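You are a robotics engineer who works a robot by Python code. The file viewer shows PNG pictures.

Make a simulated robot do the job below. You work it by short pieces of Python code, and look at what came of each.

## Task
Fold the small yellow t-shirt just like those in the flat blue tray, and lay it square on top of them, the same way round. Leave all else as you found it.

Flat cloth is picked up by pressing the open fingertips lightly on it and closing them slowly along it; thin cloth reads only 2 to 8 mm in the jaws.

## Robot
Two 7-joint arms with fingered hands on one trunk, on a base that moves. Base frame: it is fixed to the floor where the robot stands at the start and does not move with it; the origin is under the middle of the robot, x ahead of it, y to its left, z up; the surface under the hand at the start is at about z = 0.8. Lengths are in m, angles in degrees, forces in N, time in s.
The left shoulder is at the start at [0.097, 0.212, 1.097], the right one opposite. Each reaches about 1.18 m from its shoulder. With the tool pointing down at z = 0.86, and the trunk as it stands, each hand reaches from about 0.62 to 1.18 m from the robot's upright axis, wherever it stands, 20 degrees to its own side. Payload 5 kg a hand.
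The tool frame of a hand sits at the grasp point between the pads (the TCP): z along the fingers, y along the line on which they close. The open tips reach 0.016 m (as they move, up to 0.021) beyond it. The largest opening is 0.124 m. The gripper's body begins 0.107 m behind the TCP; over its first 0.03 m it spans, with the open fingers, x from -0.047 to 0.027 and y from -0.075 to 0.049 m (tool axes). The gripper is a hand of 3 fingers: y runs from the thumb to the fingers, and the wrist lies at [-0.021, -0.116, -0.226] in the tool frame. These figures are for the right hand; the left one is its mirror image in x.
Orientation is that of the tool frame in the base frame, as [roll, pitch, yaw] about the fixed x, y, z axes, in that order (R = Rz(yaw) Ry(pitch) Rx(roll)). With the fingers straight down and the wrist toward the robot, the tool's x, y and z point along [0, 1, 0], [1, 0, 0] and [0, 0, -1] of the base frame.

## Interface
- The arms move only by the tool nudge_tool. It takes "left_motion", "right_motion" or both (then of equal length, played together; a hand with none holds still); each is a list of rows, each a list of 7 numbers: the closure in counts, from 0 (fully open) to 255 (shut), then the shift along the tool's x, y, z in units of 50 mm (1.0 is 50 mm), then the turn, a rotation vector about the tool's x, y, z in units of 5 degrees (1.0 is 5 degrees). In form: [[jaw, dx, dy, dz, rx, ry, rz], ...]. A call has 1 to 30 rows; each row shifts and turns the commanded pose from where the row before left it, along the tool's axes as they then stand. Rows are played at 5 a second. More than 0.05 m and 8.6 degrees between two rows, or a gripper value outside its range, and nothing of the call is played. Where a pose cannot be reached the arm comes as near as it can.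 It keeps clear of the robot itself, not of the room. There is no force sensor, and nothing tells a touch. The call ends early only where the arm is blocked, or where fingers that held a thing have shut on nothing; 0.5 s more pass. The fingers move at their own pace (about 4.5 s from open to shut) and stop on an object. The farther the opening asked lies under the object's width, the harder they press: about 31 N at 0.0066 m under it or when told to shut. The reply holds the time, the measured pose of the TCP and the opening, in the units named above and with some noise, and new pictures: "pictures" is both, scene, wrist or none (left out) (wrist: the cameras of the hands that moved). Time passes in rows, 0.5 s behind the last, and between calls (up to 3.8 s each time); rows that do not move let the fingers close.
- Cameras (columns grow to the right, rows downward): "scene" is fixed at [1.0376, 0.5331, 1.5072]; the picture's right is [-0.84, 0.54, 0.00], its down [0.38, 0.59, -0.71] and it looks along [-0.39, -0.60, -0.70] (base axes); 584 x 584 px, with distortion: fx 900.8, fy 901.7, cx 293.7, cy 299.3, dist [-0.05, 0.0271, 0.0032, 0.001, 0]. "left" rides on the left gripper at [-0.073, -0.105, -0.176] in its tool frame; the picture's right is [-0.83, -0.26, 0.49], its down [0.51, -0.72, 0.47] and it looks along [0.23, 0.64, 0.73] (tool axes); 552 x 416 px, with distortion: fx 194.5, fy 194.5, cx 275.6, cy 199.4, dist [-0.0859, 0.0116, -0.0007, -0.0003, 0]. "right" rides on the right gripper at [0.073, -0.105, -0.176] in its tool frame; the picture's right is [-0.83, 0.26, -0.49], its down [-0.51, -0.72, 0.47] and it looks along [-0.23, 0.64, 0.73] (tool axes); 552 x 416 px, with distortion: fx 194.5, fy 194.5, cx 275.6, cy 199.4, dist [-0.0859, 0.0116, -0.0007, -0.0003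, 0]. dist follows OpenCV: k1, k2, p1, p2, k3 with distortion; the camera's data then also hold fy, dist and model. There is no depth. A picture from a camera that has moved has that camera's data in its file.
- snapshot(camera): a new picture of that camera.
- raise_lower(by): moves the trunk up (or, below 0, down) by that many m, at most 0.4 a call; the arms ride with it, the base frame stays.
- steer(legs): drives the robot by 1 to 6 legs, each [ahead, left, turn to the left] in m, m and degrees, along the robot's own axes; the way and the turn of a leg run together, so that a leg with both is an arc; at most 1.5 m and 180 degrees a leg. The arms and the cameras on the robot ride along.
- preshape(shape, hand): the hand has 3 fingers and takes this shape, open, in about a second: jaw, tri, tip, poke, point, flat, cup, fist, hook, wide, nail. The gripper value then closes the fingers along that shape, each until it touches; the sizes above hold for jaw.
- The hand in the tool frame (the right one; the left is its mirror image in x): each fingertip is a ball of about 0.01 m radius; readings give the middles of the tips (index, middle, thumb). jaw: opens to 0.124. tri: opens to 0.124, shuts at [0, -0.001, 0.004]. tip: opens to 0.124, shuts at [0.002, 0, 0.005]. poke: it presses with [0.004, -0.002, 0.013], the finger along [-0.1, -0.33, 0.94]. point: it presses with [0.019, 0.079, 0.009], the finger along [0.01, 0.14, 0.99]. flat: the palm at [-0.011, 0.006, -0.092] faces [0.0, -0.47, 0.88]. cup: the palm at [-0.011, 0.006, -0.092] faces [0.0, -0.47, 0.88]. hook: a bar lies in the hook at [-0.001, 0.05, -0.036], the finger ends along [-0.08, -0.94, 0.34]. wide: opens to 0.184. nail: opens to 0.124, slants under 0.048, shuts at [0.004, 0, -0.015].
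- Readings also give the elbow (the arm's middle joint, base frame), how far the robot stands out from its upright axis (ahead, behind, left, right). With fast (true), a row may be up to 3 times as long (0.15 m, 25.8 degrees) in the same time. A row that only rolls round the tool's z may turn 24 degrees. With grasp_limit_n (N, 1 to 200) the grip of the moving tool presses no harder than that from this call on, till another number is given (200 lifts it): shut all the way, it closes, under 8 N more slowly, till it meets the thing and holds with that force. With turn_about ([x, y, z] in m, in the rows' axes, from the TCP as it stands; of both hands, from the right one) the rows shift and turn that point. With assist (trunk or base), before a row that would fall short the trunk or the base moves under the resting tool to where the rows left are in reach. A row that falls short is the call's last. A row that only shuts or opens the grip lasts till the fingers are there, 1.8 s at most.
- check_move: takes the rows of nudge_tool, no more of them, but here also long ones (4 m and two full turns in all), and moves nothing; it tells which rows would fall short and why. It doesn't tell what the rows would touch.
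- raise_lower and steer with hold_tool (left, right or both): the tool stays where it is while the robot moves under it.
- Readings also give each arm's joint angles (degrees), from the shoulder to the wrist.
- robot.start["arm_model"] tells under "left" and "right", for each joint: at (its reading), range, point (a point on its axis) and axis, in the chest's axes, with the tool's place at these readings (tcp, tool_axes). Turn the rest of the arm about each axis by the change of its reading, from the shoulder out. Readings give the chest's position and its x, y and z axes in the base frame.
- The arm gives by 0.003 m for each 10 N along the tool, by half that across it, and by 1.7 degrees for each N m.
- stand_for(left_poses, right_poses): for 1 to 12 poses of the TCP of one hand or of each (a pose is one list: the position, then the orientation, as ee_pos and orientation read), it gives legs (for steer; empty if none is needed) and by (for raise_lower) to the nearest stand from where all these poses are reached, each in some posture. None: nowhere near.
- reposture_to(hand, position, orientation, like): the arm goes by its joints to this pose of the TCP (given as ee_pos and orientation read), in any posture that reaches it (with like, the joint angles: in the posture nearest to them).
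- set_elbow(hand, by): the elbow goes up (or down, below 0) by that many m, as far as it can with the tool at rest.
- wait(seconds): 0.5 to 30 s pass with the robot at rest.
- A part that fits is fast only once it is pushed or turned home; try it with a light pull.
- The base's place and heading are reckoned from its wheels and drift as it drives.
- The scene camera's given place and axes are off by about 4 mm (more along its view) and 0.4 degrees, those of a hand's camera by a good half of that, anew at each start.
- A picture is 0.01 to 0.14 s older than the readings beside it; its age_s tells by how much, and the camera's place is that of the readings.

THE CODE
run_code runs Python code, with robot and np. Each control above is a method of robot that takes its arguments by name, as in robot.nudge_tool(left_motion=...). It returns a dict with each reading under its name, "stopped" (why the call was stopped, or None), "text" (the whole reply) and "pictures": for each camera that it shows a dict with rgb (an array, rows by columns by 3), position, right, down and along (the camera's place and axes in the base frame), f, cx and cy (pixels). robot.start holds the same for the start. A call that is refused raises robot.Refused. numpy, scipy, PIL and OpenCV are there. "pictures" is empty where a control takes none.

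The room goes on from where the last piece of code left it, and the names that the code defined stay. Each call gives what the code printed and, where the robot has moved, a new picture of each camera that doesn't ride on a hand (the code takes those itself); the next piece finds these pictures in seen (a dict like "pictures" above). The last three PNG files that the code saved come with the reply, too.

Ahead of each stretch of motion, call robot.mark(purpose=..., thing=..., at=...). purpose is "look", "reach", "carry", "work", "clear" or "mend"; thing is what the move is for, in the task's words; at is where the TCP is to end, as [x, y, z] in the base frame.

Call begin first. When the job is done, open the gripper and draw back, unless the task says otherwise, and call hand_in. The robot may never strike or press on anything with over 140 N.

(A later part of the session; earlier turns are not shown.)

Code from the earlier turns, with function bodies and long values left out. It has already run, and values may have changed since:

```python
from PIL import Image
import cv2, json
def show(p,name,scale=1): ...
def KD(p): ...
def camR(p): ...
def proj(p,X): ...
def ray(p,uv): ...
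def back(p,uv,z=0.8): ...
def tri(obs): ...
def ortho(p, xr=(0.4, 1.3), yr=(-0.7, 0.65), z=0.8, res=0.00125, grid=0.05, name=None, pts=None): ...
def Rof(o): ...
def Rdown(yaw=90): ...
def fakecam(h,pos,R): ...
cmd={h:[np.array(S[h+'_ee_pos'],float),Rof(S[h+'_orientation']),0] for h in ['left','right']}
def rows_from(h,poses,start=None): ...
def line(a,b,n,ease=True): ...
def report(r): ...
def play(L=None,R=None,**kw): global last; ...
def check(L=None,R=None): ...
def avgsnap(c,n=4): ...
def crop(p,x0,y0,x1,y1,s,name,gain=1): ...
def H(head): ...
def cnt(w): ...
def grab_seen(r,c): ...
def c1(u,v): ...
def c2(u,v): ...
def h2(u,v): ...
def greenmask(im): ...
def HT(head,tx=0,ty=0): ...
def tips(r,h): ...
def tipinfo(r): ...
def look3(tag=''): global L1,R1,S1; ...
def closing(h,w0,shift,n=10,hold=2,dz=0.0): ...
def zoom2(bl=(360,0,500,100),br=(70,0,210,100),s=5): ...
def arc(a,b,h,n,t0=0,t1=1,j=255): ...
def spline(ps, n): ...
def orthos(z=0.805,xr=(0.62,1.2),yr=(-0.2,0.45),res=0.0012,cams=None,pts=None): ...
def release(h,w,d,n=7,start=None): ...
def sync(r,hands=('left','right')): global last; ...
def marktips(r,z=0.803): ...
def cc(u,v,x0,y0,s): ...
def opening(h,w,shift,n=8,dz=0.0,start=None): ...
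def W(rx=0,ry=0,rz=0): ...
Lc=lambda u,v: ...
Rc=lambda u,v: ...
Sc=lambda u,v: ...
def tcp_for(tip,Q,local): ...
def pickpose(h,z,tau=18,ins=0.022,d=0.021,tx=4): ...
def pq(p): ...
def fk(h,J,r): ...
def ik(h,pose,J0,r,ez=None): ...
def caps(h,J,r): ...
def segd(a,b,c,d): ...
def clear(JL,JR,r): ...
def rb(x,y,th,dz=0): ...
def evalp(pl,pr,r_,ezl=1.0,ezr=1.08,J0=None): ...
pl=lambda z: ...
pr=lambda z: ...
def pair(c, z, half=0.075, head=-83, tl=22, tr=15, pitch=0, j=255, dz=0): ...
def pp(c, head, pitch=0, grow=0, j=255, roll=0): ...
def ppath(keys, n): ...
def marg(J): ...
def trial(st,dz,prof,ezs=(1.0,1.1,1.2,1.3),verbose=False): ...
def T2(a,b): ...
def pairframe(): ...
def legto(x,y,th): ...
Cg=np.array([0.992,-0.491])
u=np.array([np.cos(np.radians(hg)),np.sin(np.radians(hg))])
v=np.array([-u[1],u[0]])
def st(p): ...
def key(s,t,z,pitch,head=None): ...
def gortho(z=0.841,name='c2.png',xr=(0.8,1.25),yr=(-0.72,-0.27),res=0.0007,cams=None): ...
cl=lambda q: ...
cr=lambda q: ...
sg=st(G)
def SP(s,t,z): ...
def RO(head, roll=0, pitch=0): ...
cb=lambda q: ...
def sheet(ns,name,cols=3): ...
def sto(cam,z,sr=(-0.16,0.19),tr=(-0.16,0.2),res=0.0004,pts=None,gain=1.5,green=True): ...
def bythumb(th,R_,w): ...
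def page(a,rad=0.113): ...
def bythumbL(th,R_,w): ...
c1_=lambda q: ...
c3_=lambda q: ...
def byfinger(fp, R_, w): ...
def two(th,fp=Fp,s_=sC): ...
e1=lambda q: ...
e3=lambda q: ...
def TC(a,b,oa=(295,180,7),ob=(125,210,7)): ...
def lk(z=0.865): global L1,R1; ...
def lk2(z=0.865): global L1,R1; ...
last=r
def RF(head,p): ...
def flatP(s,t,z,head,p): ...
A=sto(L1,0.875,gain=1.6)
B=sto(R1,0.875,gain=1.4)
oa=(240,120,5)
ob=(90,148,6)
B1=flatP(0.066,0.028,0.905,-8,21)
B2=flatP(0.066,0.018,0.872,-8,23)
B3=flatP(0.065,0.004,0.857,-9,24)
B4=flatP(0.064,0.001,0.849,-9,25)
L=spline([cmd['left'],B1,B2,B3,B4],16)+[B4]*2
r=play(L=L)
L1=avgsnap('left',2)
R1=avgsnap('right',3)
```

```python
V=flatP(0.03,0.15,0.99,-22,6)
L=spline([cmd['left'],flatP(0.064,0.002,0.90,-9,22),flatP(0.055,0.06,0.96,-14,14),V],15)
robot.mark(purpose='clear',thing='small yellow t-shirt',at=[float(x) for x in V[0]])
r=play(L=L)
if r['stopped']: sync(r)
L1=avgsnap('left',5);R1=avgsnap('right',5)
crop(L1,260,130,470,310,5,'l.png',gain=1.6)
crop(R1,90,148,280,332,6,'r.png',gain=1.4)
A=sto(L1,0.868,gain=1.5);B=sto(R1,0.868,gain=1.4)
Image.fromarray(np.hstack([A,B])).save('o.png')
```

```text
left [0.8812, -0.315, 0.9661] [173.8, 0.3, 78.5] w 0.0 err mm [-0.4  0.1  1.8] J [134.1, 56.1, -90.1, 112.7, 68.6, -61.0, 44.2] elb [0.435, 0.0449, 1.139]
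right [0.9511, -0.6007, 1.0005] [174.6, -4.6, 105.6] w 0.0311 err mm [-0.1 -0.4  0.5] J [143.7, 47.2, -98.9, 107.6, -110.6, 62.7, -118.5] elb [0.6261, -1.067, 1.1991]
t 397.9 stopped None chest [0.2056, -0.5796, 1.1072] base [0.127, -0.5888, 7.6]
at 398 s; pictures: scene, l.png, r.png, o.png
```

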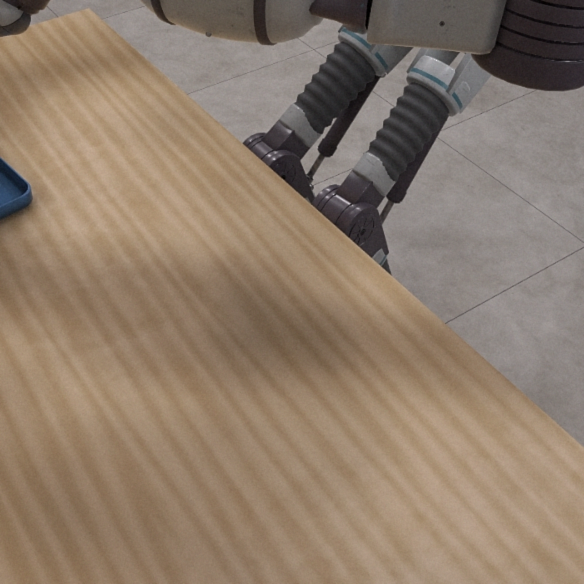

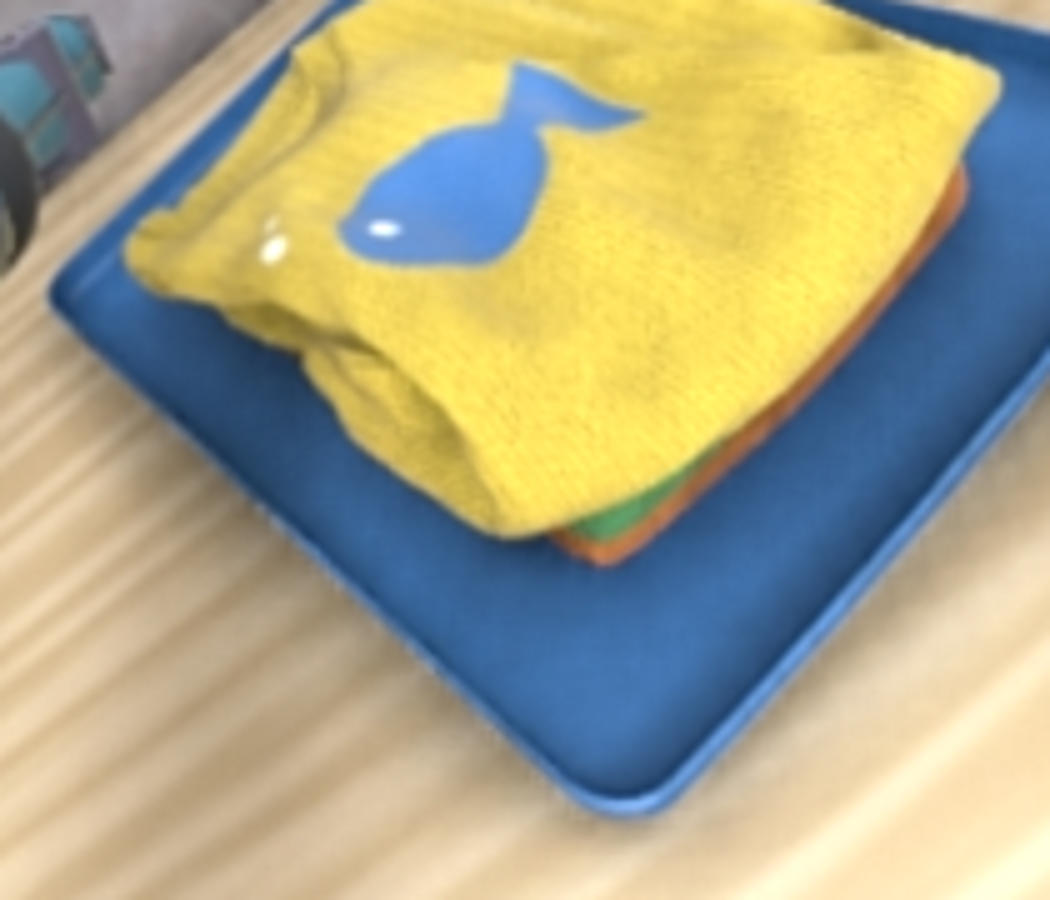

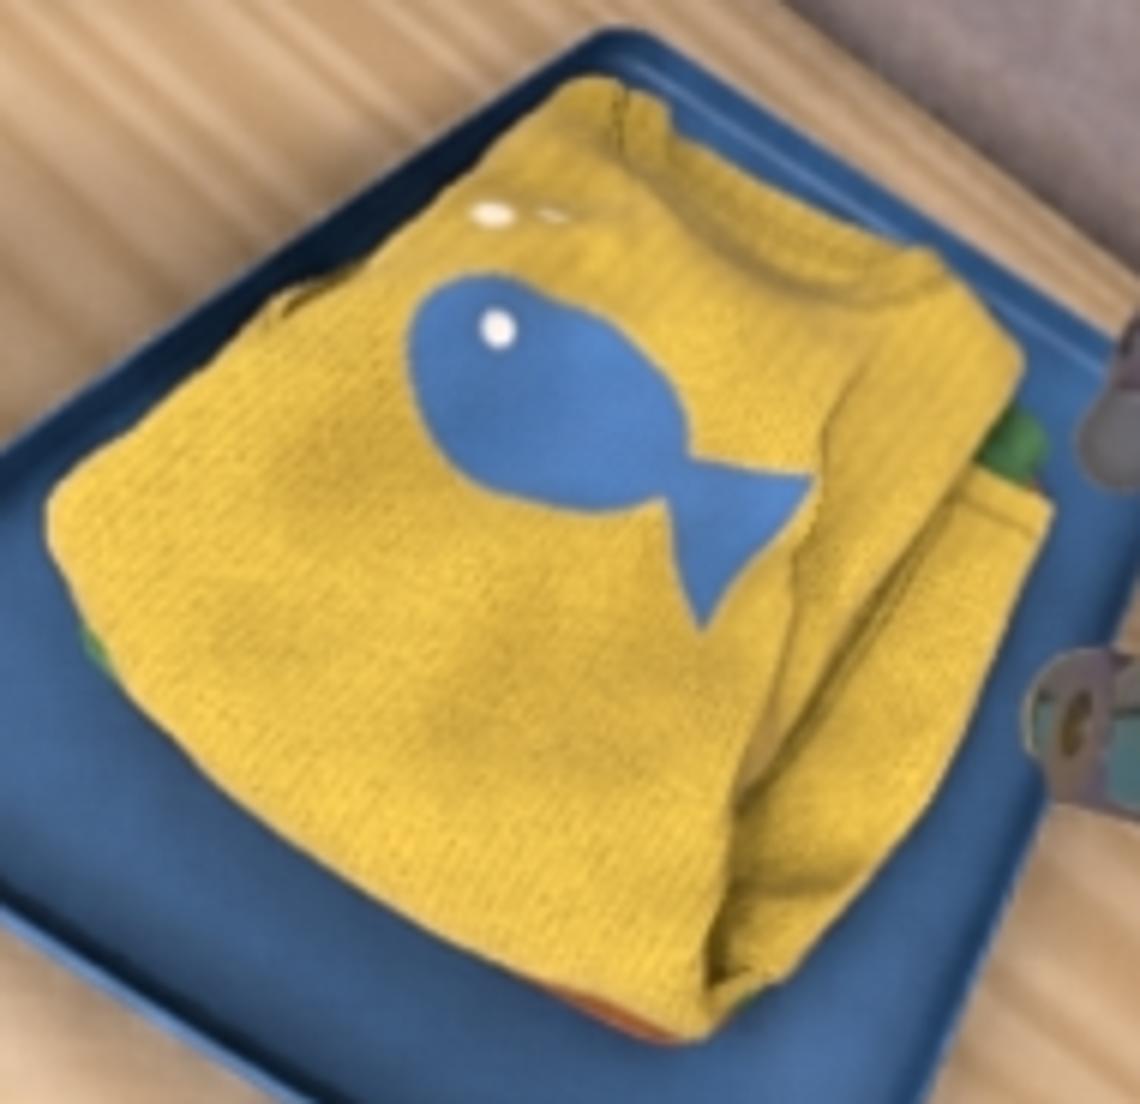

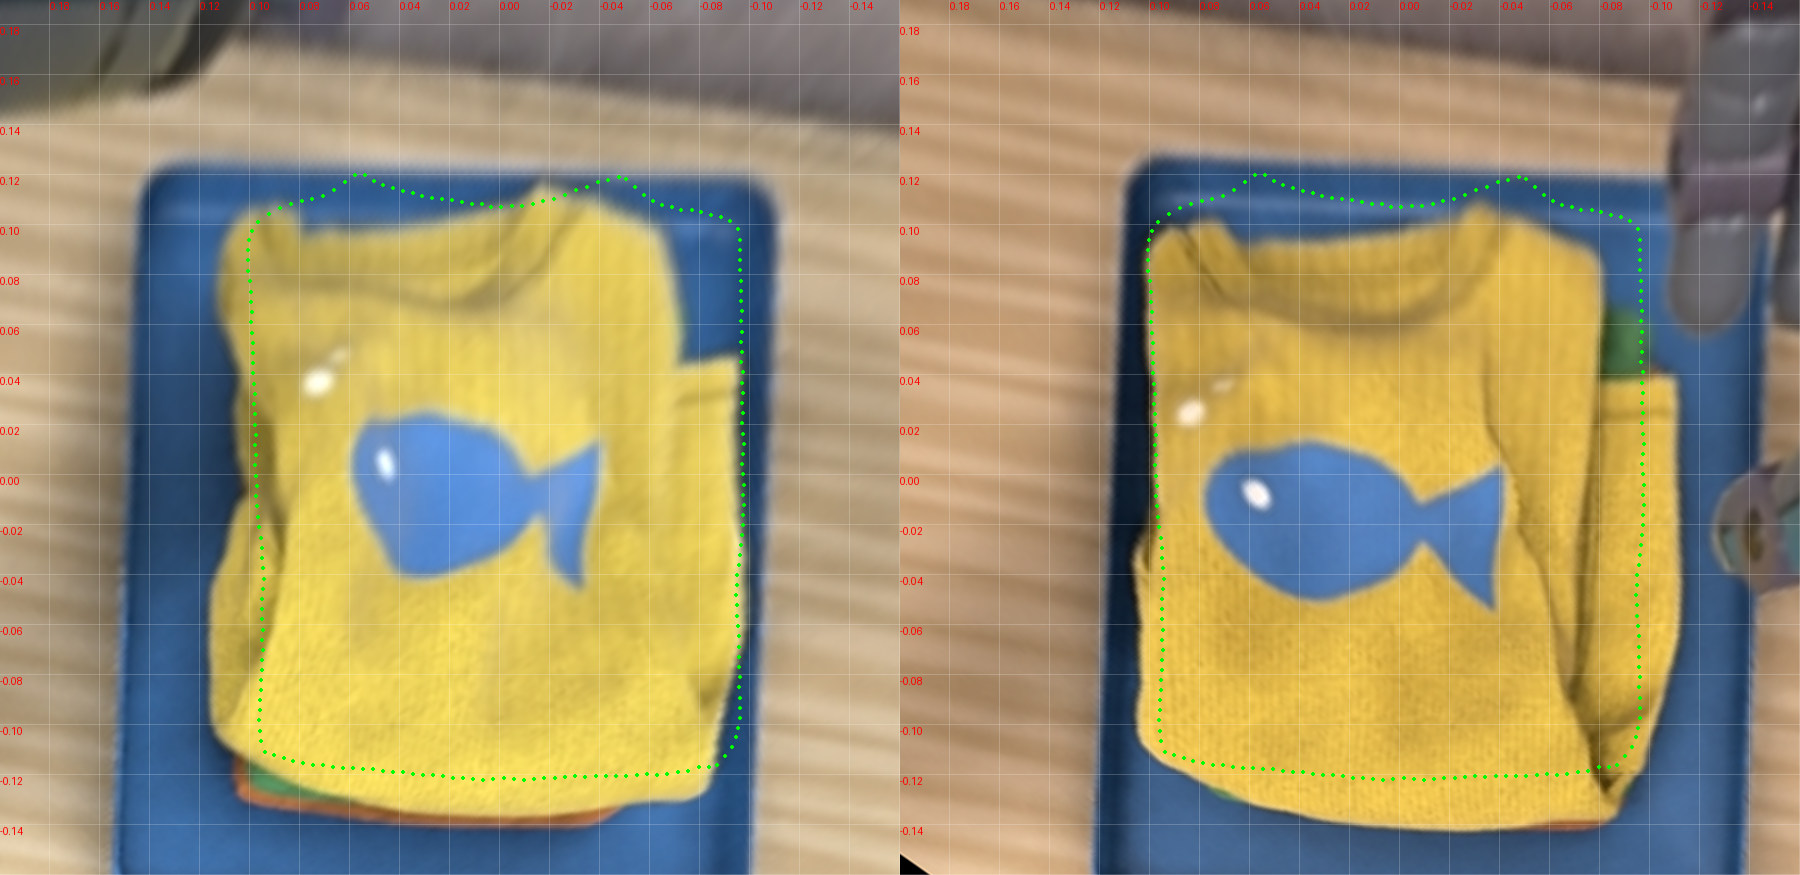

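```python
oa=(260,130,5);ob=(90,148,6)
for n,a,b in [('eye',(384,229),(498,328)),('big dot',(273,249),(492,213)),('tail low',(648,114),(702,630)),('tail up',(516,62),(815,477)),('waist up',(500,123),(690,458)),('waist low',(538,129),(665,500)),('neck R',(295,48),(922,248)),('neck L',(170,208),(655,95)),('shoulder L',(128,250),(580,78)),('fold R',(1000,85),(700,1035)),('fold L',(505,535),(47,515))]:
    print(n,*TC(a,b,oa,ob))
crop(L1,255,100,475,260,5,'l.png',gain=1.5)
# dense height map by plane sweep between the two cameras
def gray(cam,z,res=0.001):
    S_=np.arange(0.15,-0.16,-res);T_=np.arange(0.14,-0.14,-res); TT,SS=np.meshgrid(T_,S_)
    X=np.c_[Cg+SS.reshape(-1,1)*u+TT.reshape(-1,1)*v,np.full(SS.size,z)]; uv=proj(cam,X).astype('float32')
    return cv2.remap(np.array(cam['rgb'],np.float32),uv[:,0].reshape(SS.shape),uv[:,1].reshape(SS.shape),cv2.INTER_CUBIC),SS,TT
def ymask(im): return (im[...,0]>1.6*im[...,2])&(im[...,1]>1.45*im[...,2])&(im[...,0]>im[...,1]*0.95)&(im[...,0]<im[...,1]*1.45)&(im[...,1]>2.0*im[...,2])
out=[]
for z in (0.85,0.865):
    a,SS,TT=gray(L1,z);b,_,_=gray(R1,z)
    m=(ymask(a)&ymask(b)).astype('uint8'); m=cv2.morphologyEx(m,cv2.MORPH_OPEN,np.ones((3,3)))
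    pts=np.c_[SS[m>0],TT[m>0]]
    print(z,'s',pts[:,0].min().round(3),pts[:,0].max().round(3),'t',pts[:,1].min().round(3),pts[:,1].max().round(3), cv2.minAreaRect((pts*1000).astype('float32')))
print('sample',np.min(sg,0).round(3),np.max(sg,0).round(3),cv2.minAreaRect((np.array(sg)*1000).astype('float32')))
```

```text
eye [-0.0128  0.0534  0.8831] [1.9 1.9]
big dot [0.018  0.0788 0.8836] [1.8 1.9]
tail low [-0.0476 -0.0362  0.8636] [2.4 2.5]
tail up [ 0.0087 -0.0396  0.867 ] [2.1 2.1]
waist up [-0.0105 -0.0076  0.8729] [2.2 2.2]
waist low [-0.0259 -0.0092  0.8742] [2.4 2.4]
neck R [ 0.1265 -0.0259  0.8537] [1.8 1.9]
neck L [0.1027 0.0782 0.8664] [0.5 0.5]
shoulder L [0.0978 0.1035 0.8653] [1.6 1.6]
fold R [-0.1303 -0.0852  0.8607] [3.6 3.6]
fold L [-0.102   0.1094  0.8549] [3.1 3.2]
0.85 s -0.127 0.118 t -0.111 0.109 ((-4.5, -1.0), (220.0, 245.0), 90.0)
0.865 s -0.132 0.104 t -0.096 0.104 ((-14.0, 4.0), (200.0, 236.0), 90.0)
sample [-0.122 -0.098] [0.121 0.101] ((-0.3115692138671875, 1.354034423828125), (243.15318298339844, 198.02261352539062), 0.488644003868103)
at 398 s; pictures: l.png
```

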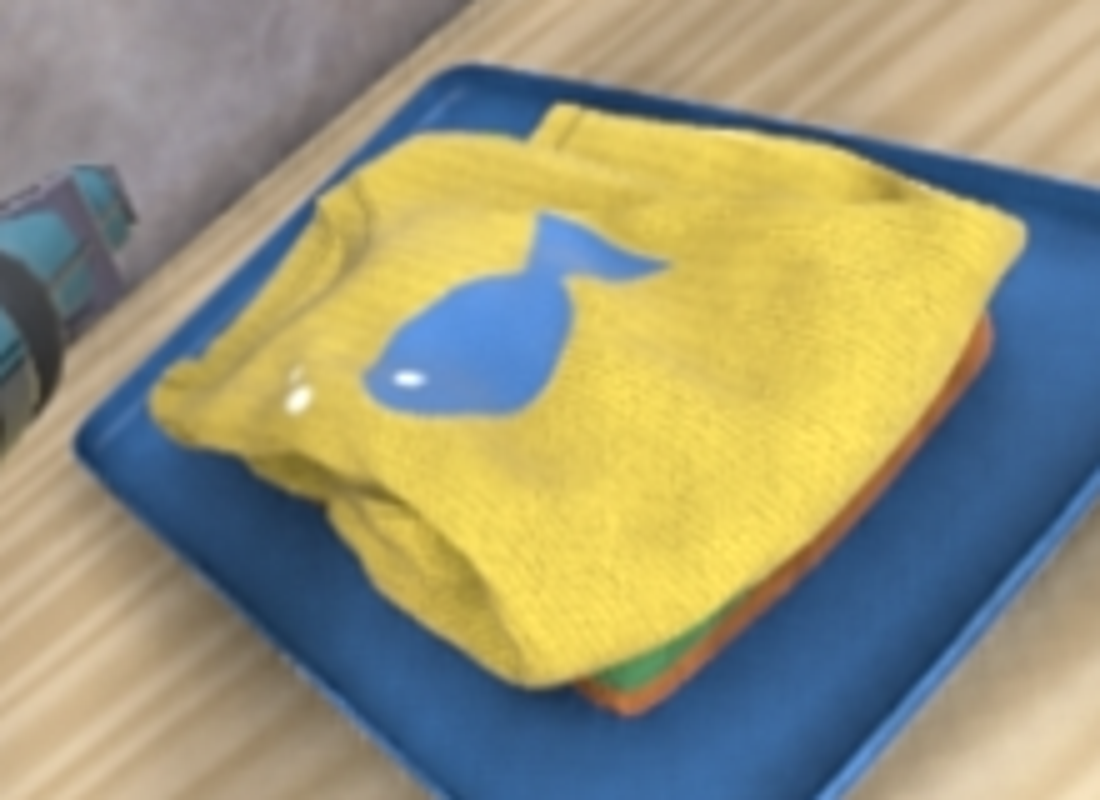

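```python
Rd=RO(0,0,0)
jw=cnt(0.014)
d0=[SP(0.08,-0.04,0.864),Rd,jw]
print(evalp(cmd['left'],d0,last,1.13,1.15)[2])
R=spline([cmd['right'],[SP(0.05,-0.055,0.94),RO(2,-2,2),jw],[SP(0.079,-0.04,0.89),Rd,jw],d0],16)
check(R=R)
robot.mark(purpose='work',thing='small yellow t-shirt',at=[float(x) for x in d0[0]])
r=play(R=R)
if r['stopped']: sync(r)
tipinfo(r); print(st(tips(r,'right')))
L1=avgsnap('left',3);R1=avgsnap('right',3)
crop(L1,255,70,475,260,5,'l.png',gain=1.5);show(R1,'r.png',2)
```

```text
JL [132.  56. -88. 113.  68. -62.  44.] JR [ 134.   27. -104.   79. -112.   59. -121.] elL [0.44 0.04 1.13] elR [ 0.71 -0.91  1.15] err 0.000 0.000 [(0.107, 'fing', 'cam'), (0.107, 'hand', 'cam')]
every row is in reach
right fingertips at the last pose, as now bent (base frame): [[1.102, -0.502, 0.859], [1.106, -0.526, 0.859], [1.051, -0.521, 0.861]]
left [0.8815, -0.3159, 0.9655] [173.9, 0.3, 78.5] w 0.0 err mm [-0.1 -0.8  1.2] J [135.0, 56.0, -90.9, 112.7, 68.9, -60.8, 44.4] elb [0.4361, 0.0441, 1.1408]
right [1.0779, -0.5159, 0.8644] [179.6, -0.2, 100.6] w 0.0129 err mm [-0.  -0.1  0.4] J [133.4, 27.2, -102.8, 79.8, -113.3, 59.2, -120.8] elb [0.71, -0.916, 1.144]
t 402.3 stopped None chest [0.2063, -0.5796, 1.1055] base [0.127, -0.5888, 7.6]
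   left tool [[-0.0161, 0.1191, -0.0298], [0.0154, 0.1314, -0.0237], [-0.0509, 0.0682, -0.0574]] z [1.0079 1.0029 1.0301]
   right tool [[0.0095, 0.016, 0.005], [-0.0138, 0.0162, 0.0061], [-0.0002, -0.0176, 0.004]] z [0.8595 0.8584 0.8603]
[[ 0.0959 -0.0306]
 [ 0.0962 -0.0539]
 [ 0.0624 -0.0404]]
at 402 s; pictures: scene, l.png, r.png
```

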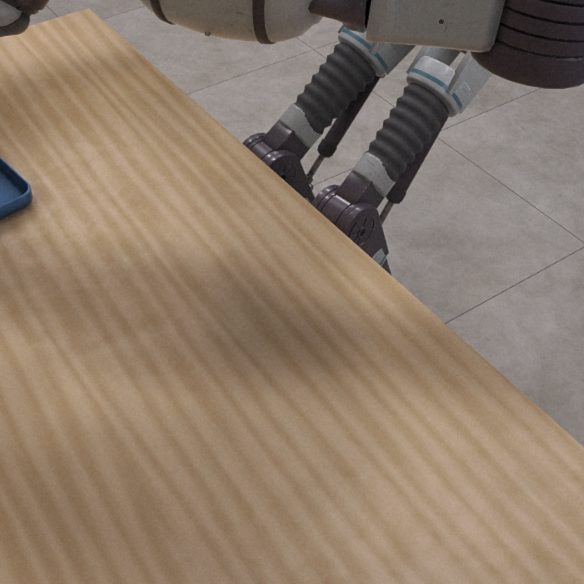

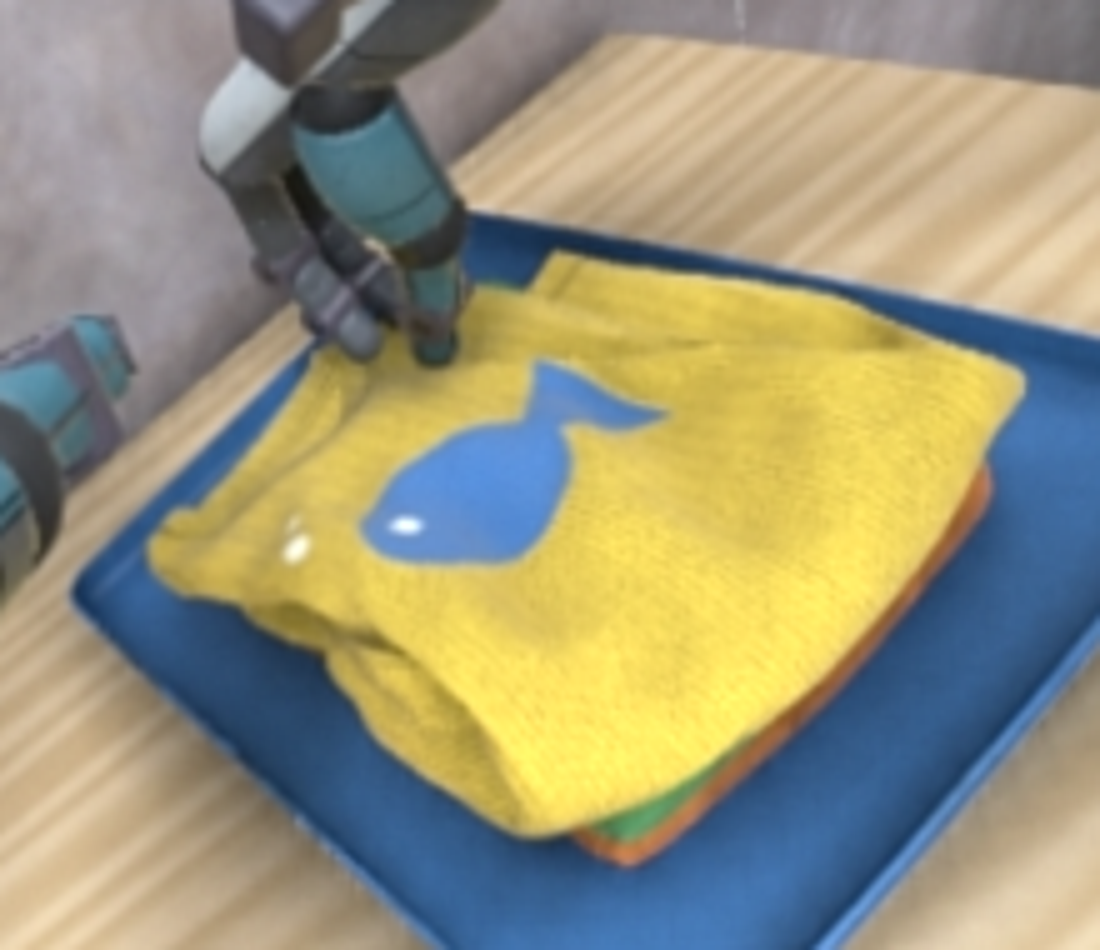

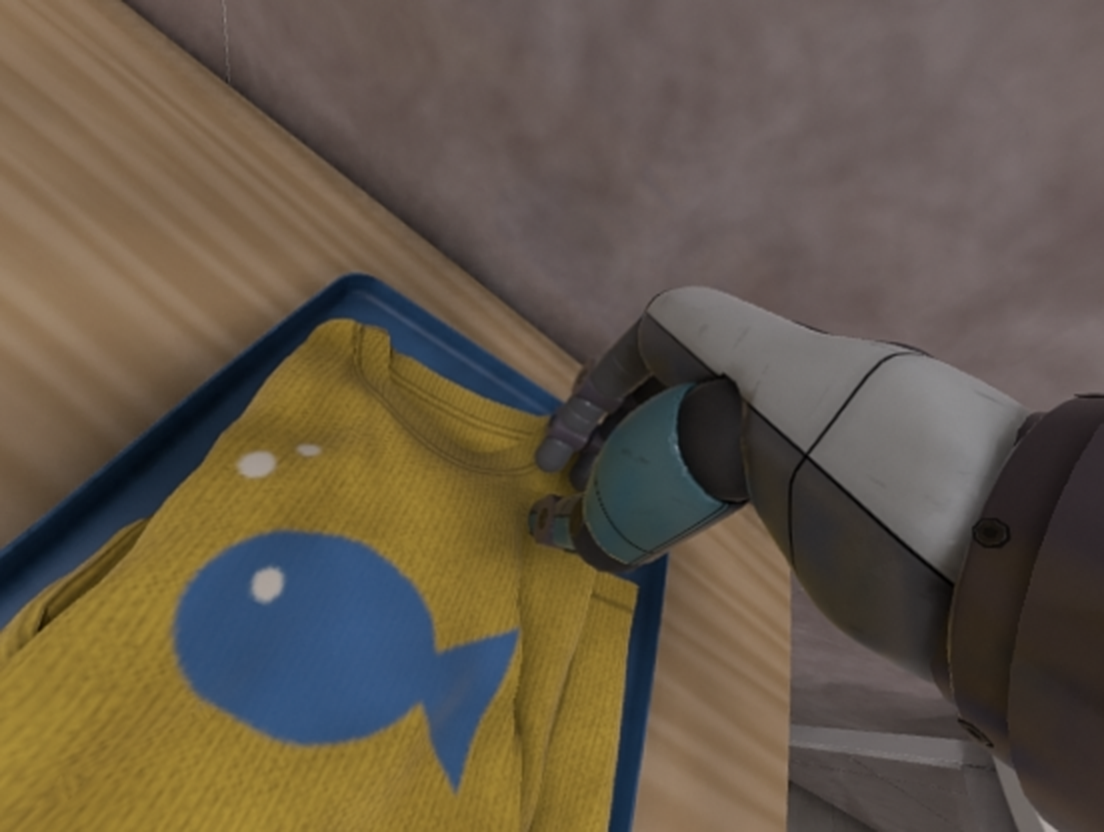

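```python
Rd=RO(0,0,-8)
d1=[SP(0.079,-0.04,0.860),Rd,jw]
r=play(R=line(cmd['right'],d1,3))
if r['stopped']: sync(r)
tipinfo(r); print(st(tips(r,'right')))
```

```text
left [0.8812, -0.316, 0.9657] [173.9, 0.3, 78.5] w 0.0 err mm [-0.4 -0.9  1.4] J [135.0, 56.0, -90.9, 112.7, 68.9, -60.8, 44.4] elb [0.4361, 0.0441, 1.1408]
right [1.0777, -0.5156, 0.8633] [-172.5, 0.0, 100.7] w 0.0146 err mm [0.7 0.3 3.3] J [132.9, 24.3, -101.3, 72.6, -103.8, 63.8, -129.4] elb [0.7161, -0.891, 1.1429]
t 403.4 stopped None chest [0.2059, -0.5796, 1.1055] base [0.127, -0.5888, 7.6]
   left tool [[-0.0161, 0.1191, -0.0298], [0.0154, 0.1314, -0.0237], [-0.0509, 0.0682, -0.0574]] z [1.0081 1.0031 1.0303]
   right tool [[0.0086, 0.0167, 0.0047], [-0.0156, 0.0162, 0.0032], [-0.0002, -0.0176, 0.004]] z [0.8565 0.858  0.8616]
[[ 0.0957 -0.0312]
 [ 0.0955 -0.0554]
 [ 0.0618 -0.0401]]
at 403 s; pictures: scene
```

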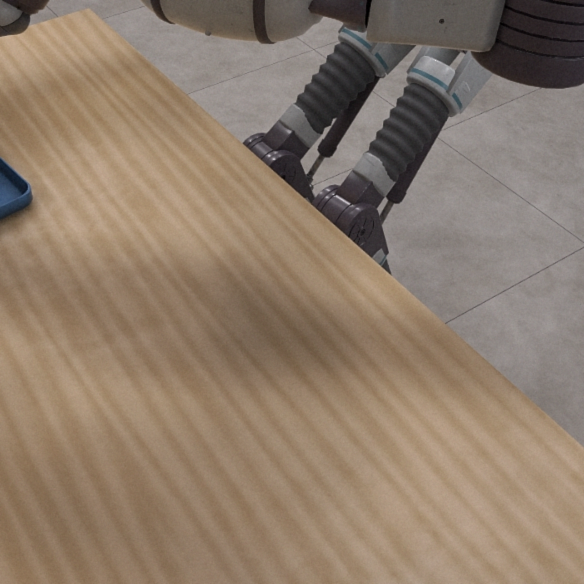

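```python
Lb4=avgsnap('left',3)
d2=[SP(0.079,-0.041,0.8618),Rd,jw]; d3=[SP(0.075,-0.063,0.8612),Rd,jw]
robot.mark(purpose='work',thing='small yellow t-shirt',at=[float(x) for x in d3[0]])
r=play(R=line(cmd['right'],d2,1)+line(d2,d3,8))
if r['stopped']: sync(r)
tipinfo(r); print(st(tips(r,'right')))
L1=avgsnap('left',3);R1=avgsnap('right',3)
crop(L1,255,70,475,260,5,'l.png',gain=1.5);show(R1,'r.png',2)
A=sto(Lb4,0.865,gain=1.4);B=sto(L1,0.865,gain=1.4)
Image.fromarray(np.hstack([A,B])).save('o.png')
```

```text
left [0.8811, -0.3157, 0.9657] [173.9, 0.3, 78.5] w 0.0 err mm [-0.5 -0.6  1.4] J [135.0, 56.0, -90.9, 112.7, 68.9, -60.8, 44.4] elb [0.4361, 0.0441, 1.1408]
right [1.0766, -0.5375, 0.8639] [-172.4, -0.1, 100.8] w 0.0146 err mm [-0.6  1.8  2.7] J [132.9, 26.7, -101.2, 74.3, -103.7, 63.6, -130.3] elb [0.712, -0.911, 1.142]
t 405.5 stopped None chest [0.2058, -0.5795, 1.1055] base [0.1269, -0.5888, 7.6]
   left tool [[-0.0161, 0.1191, -0.0298], [0.0154, 0.1314, -0.0237], [-0.0509, 0.0682, -0.0574]] z [1.0081 1.0031 1.0303]
   right tool [[0.0089, 0.0163, 0.0044], [-0.0161, 0.0162, 0.0054], [-0.0002, -0.0176, 0.004]] z [0.8574 0.8564 0.8623]
[[ 0.0902 -0.0521]
 [ 0.0901 -0.0771]
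 [ 0.0567 -0.0614]]
at 406 s; pictures: scene, l.png, r.png, o.png
```

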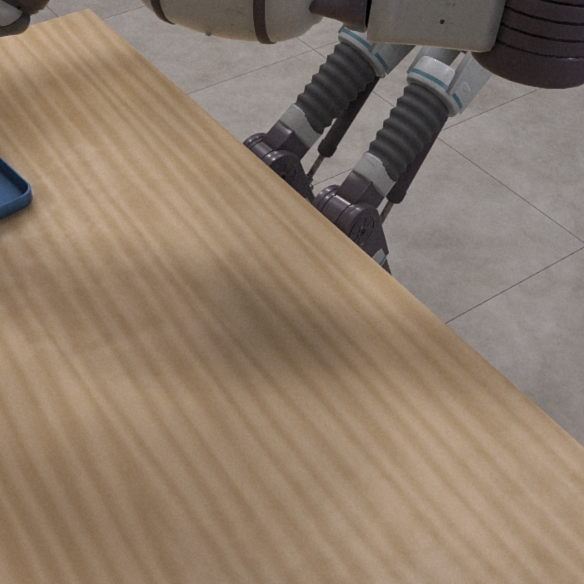

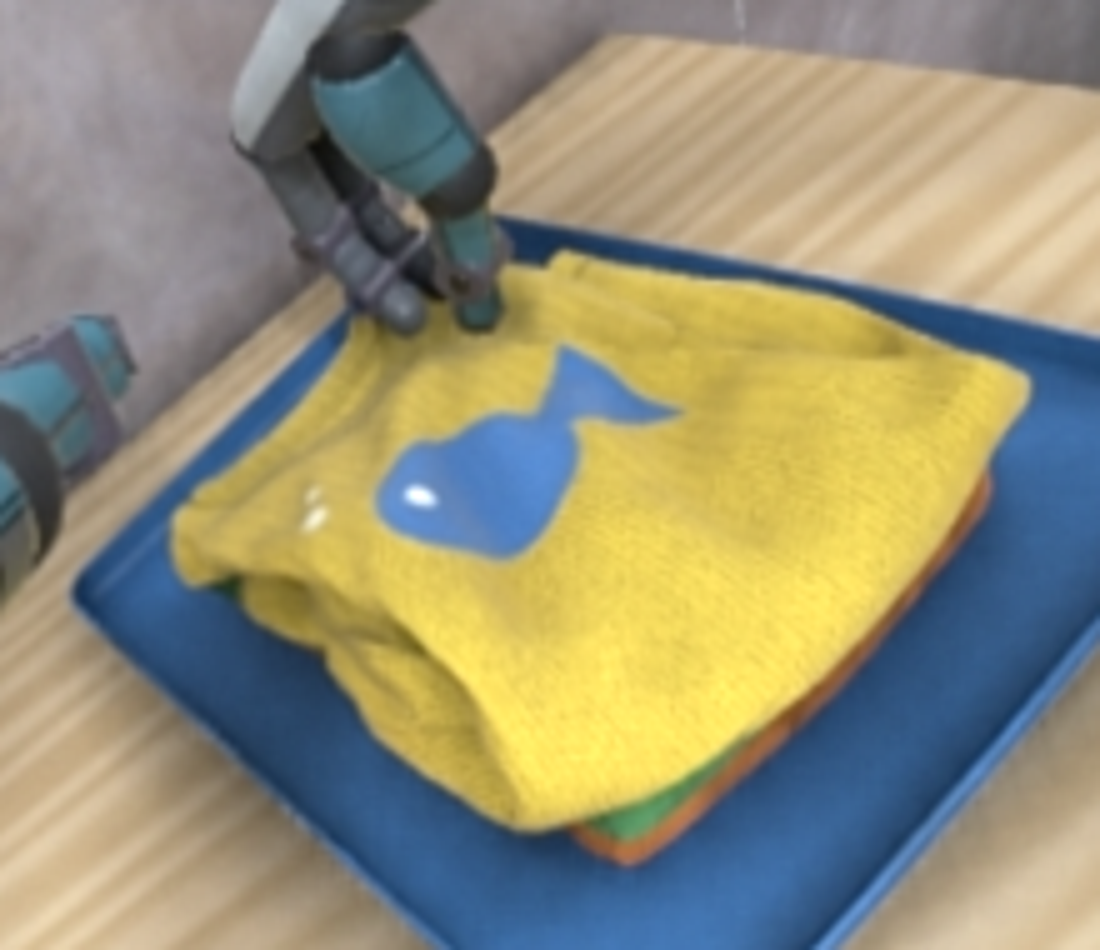

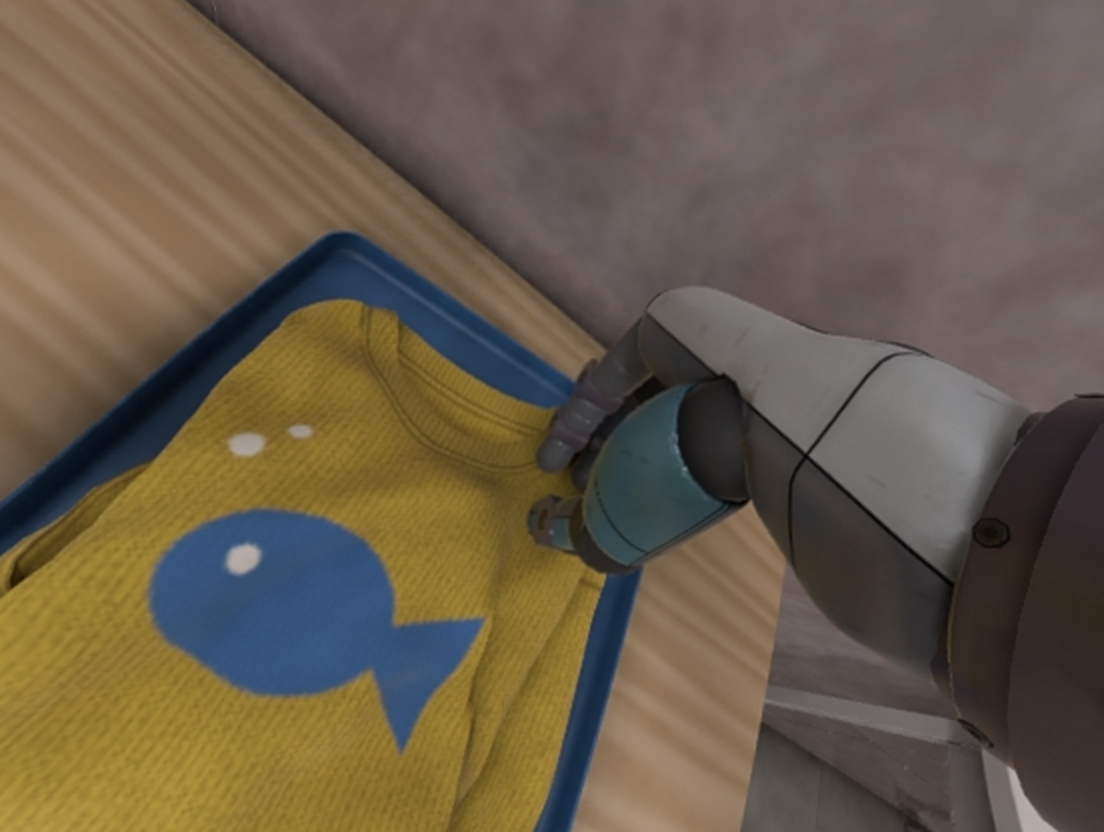

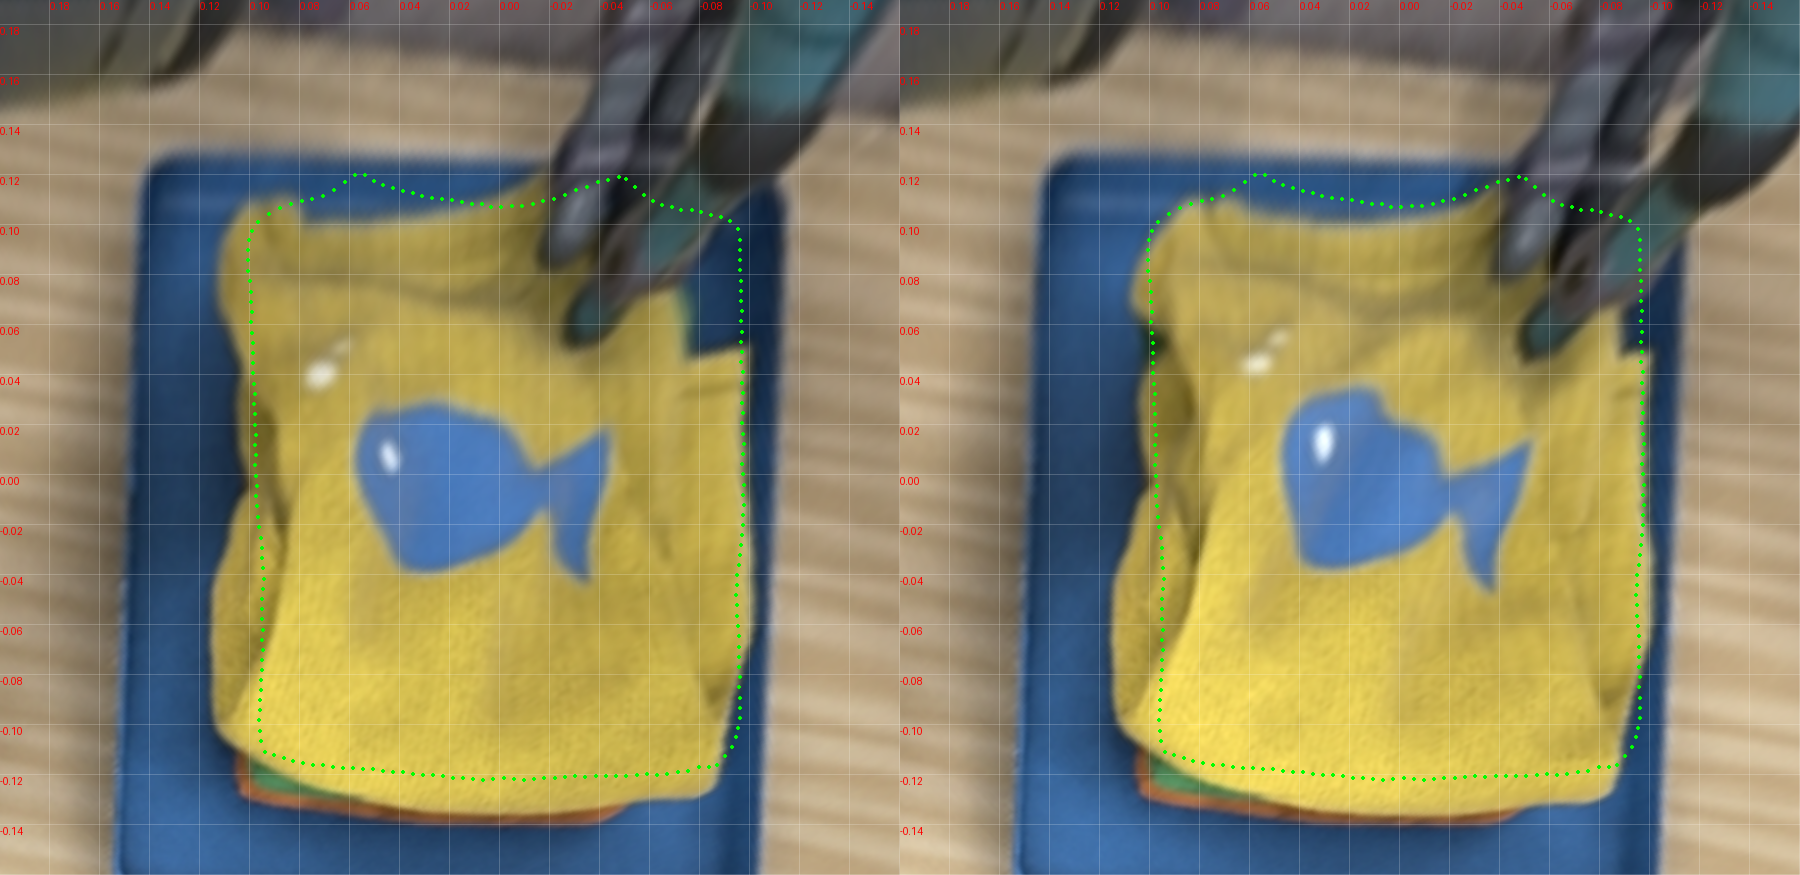

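```python
vR=[SP(-0.06,-0.11,1.0),RO(5,-5,5),0]
a=cmd['right']
R=spline([a,[a[0]+np.array([0,0,0.035]),a[1],a[2]],[SP(0.03,-0.085,0.96),RO(2,-2,-2),cnt(0.06)],vR],16)
robot.mark(purpose='clear',thing='small yellow t-shirt',at=[float(x) for x in vR[0]])
r=play(R=R)
if r['stopped']: sync(r)
L1=avgsnap('left',5);R1=avgsnap('right',5)
crop(L1,255,100,475,260,5,'l.png',gain=1.5)
crop(R1,80,140,280,332,6,'r.png',gain=1.4)
A=sto(L1,0.865,gain=1.5);B=sto(R1,0.865,gain=1.4)
Image.fromarray(np.hstack([A,B])).save('o.png')
```

```text
left [0.8815, -0.3158, 0.9654] [173.9, 0.3, 78.5] w 0.0 err mm [-0.1 -0.7  1.1] J [134.9, 56.0, -90.9, 112.6, 68.9, -60.8, 44.4] elb [0.4361, 0.0441, 1.1408]
right [0.9521, -0.6107, 0.9997] [174.4, -4.7, 105.7] w 0.1173 err mm [-1.  -0.6 -0.3] J [143.1, 48.4, -97.9, 107.8, -110.6, 62.8, -119.6] elb [0.622, -1.075, 1.192]
t 409.5 stopped None chest [0.2063, -0.5796, 1.1056] base [0.1269, -0.5888, 7.6]
at 413 s; pictures: scene, l.png, r.png, o.png
```

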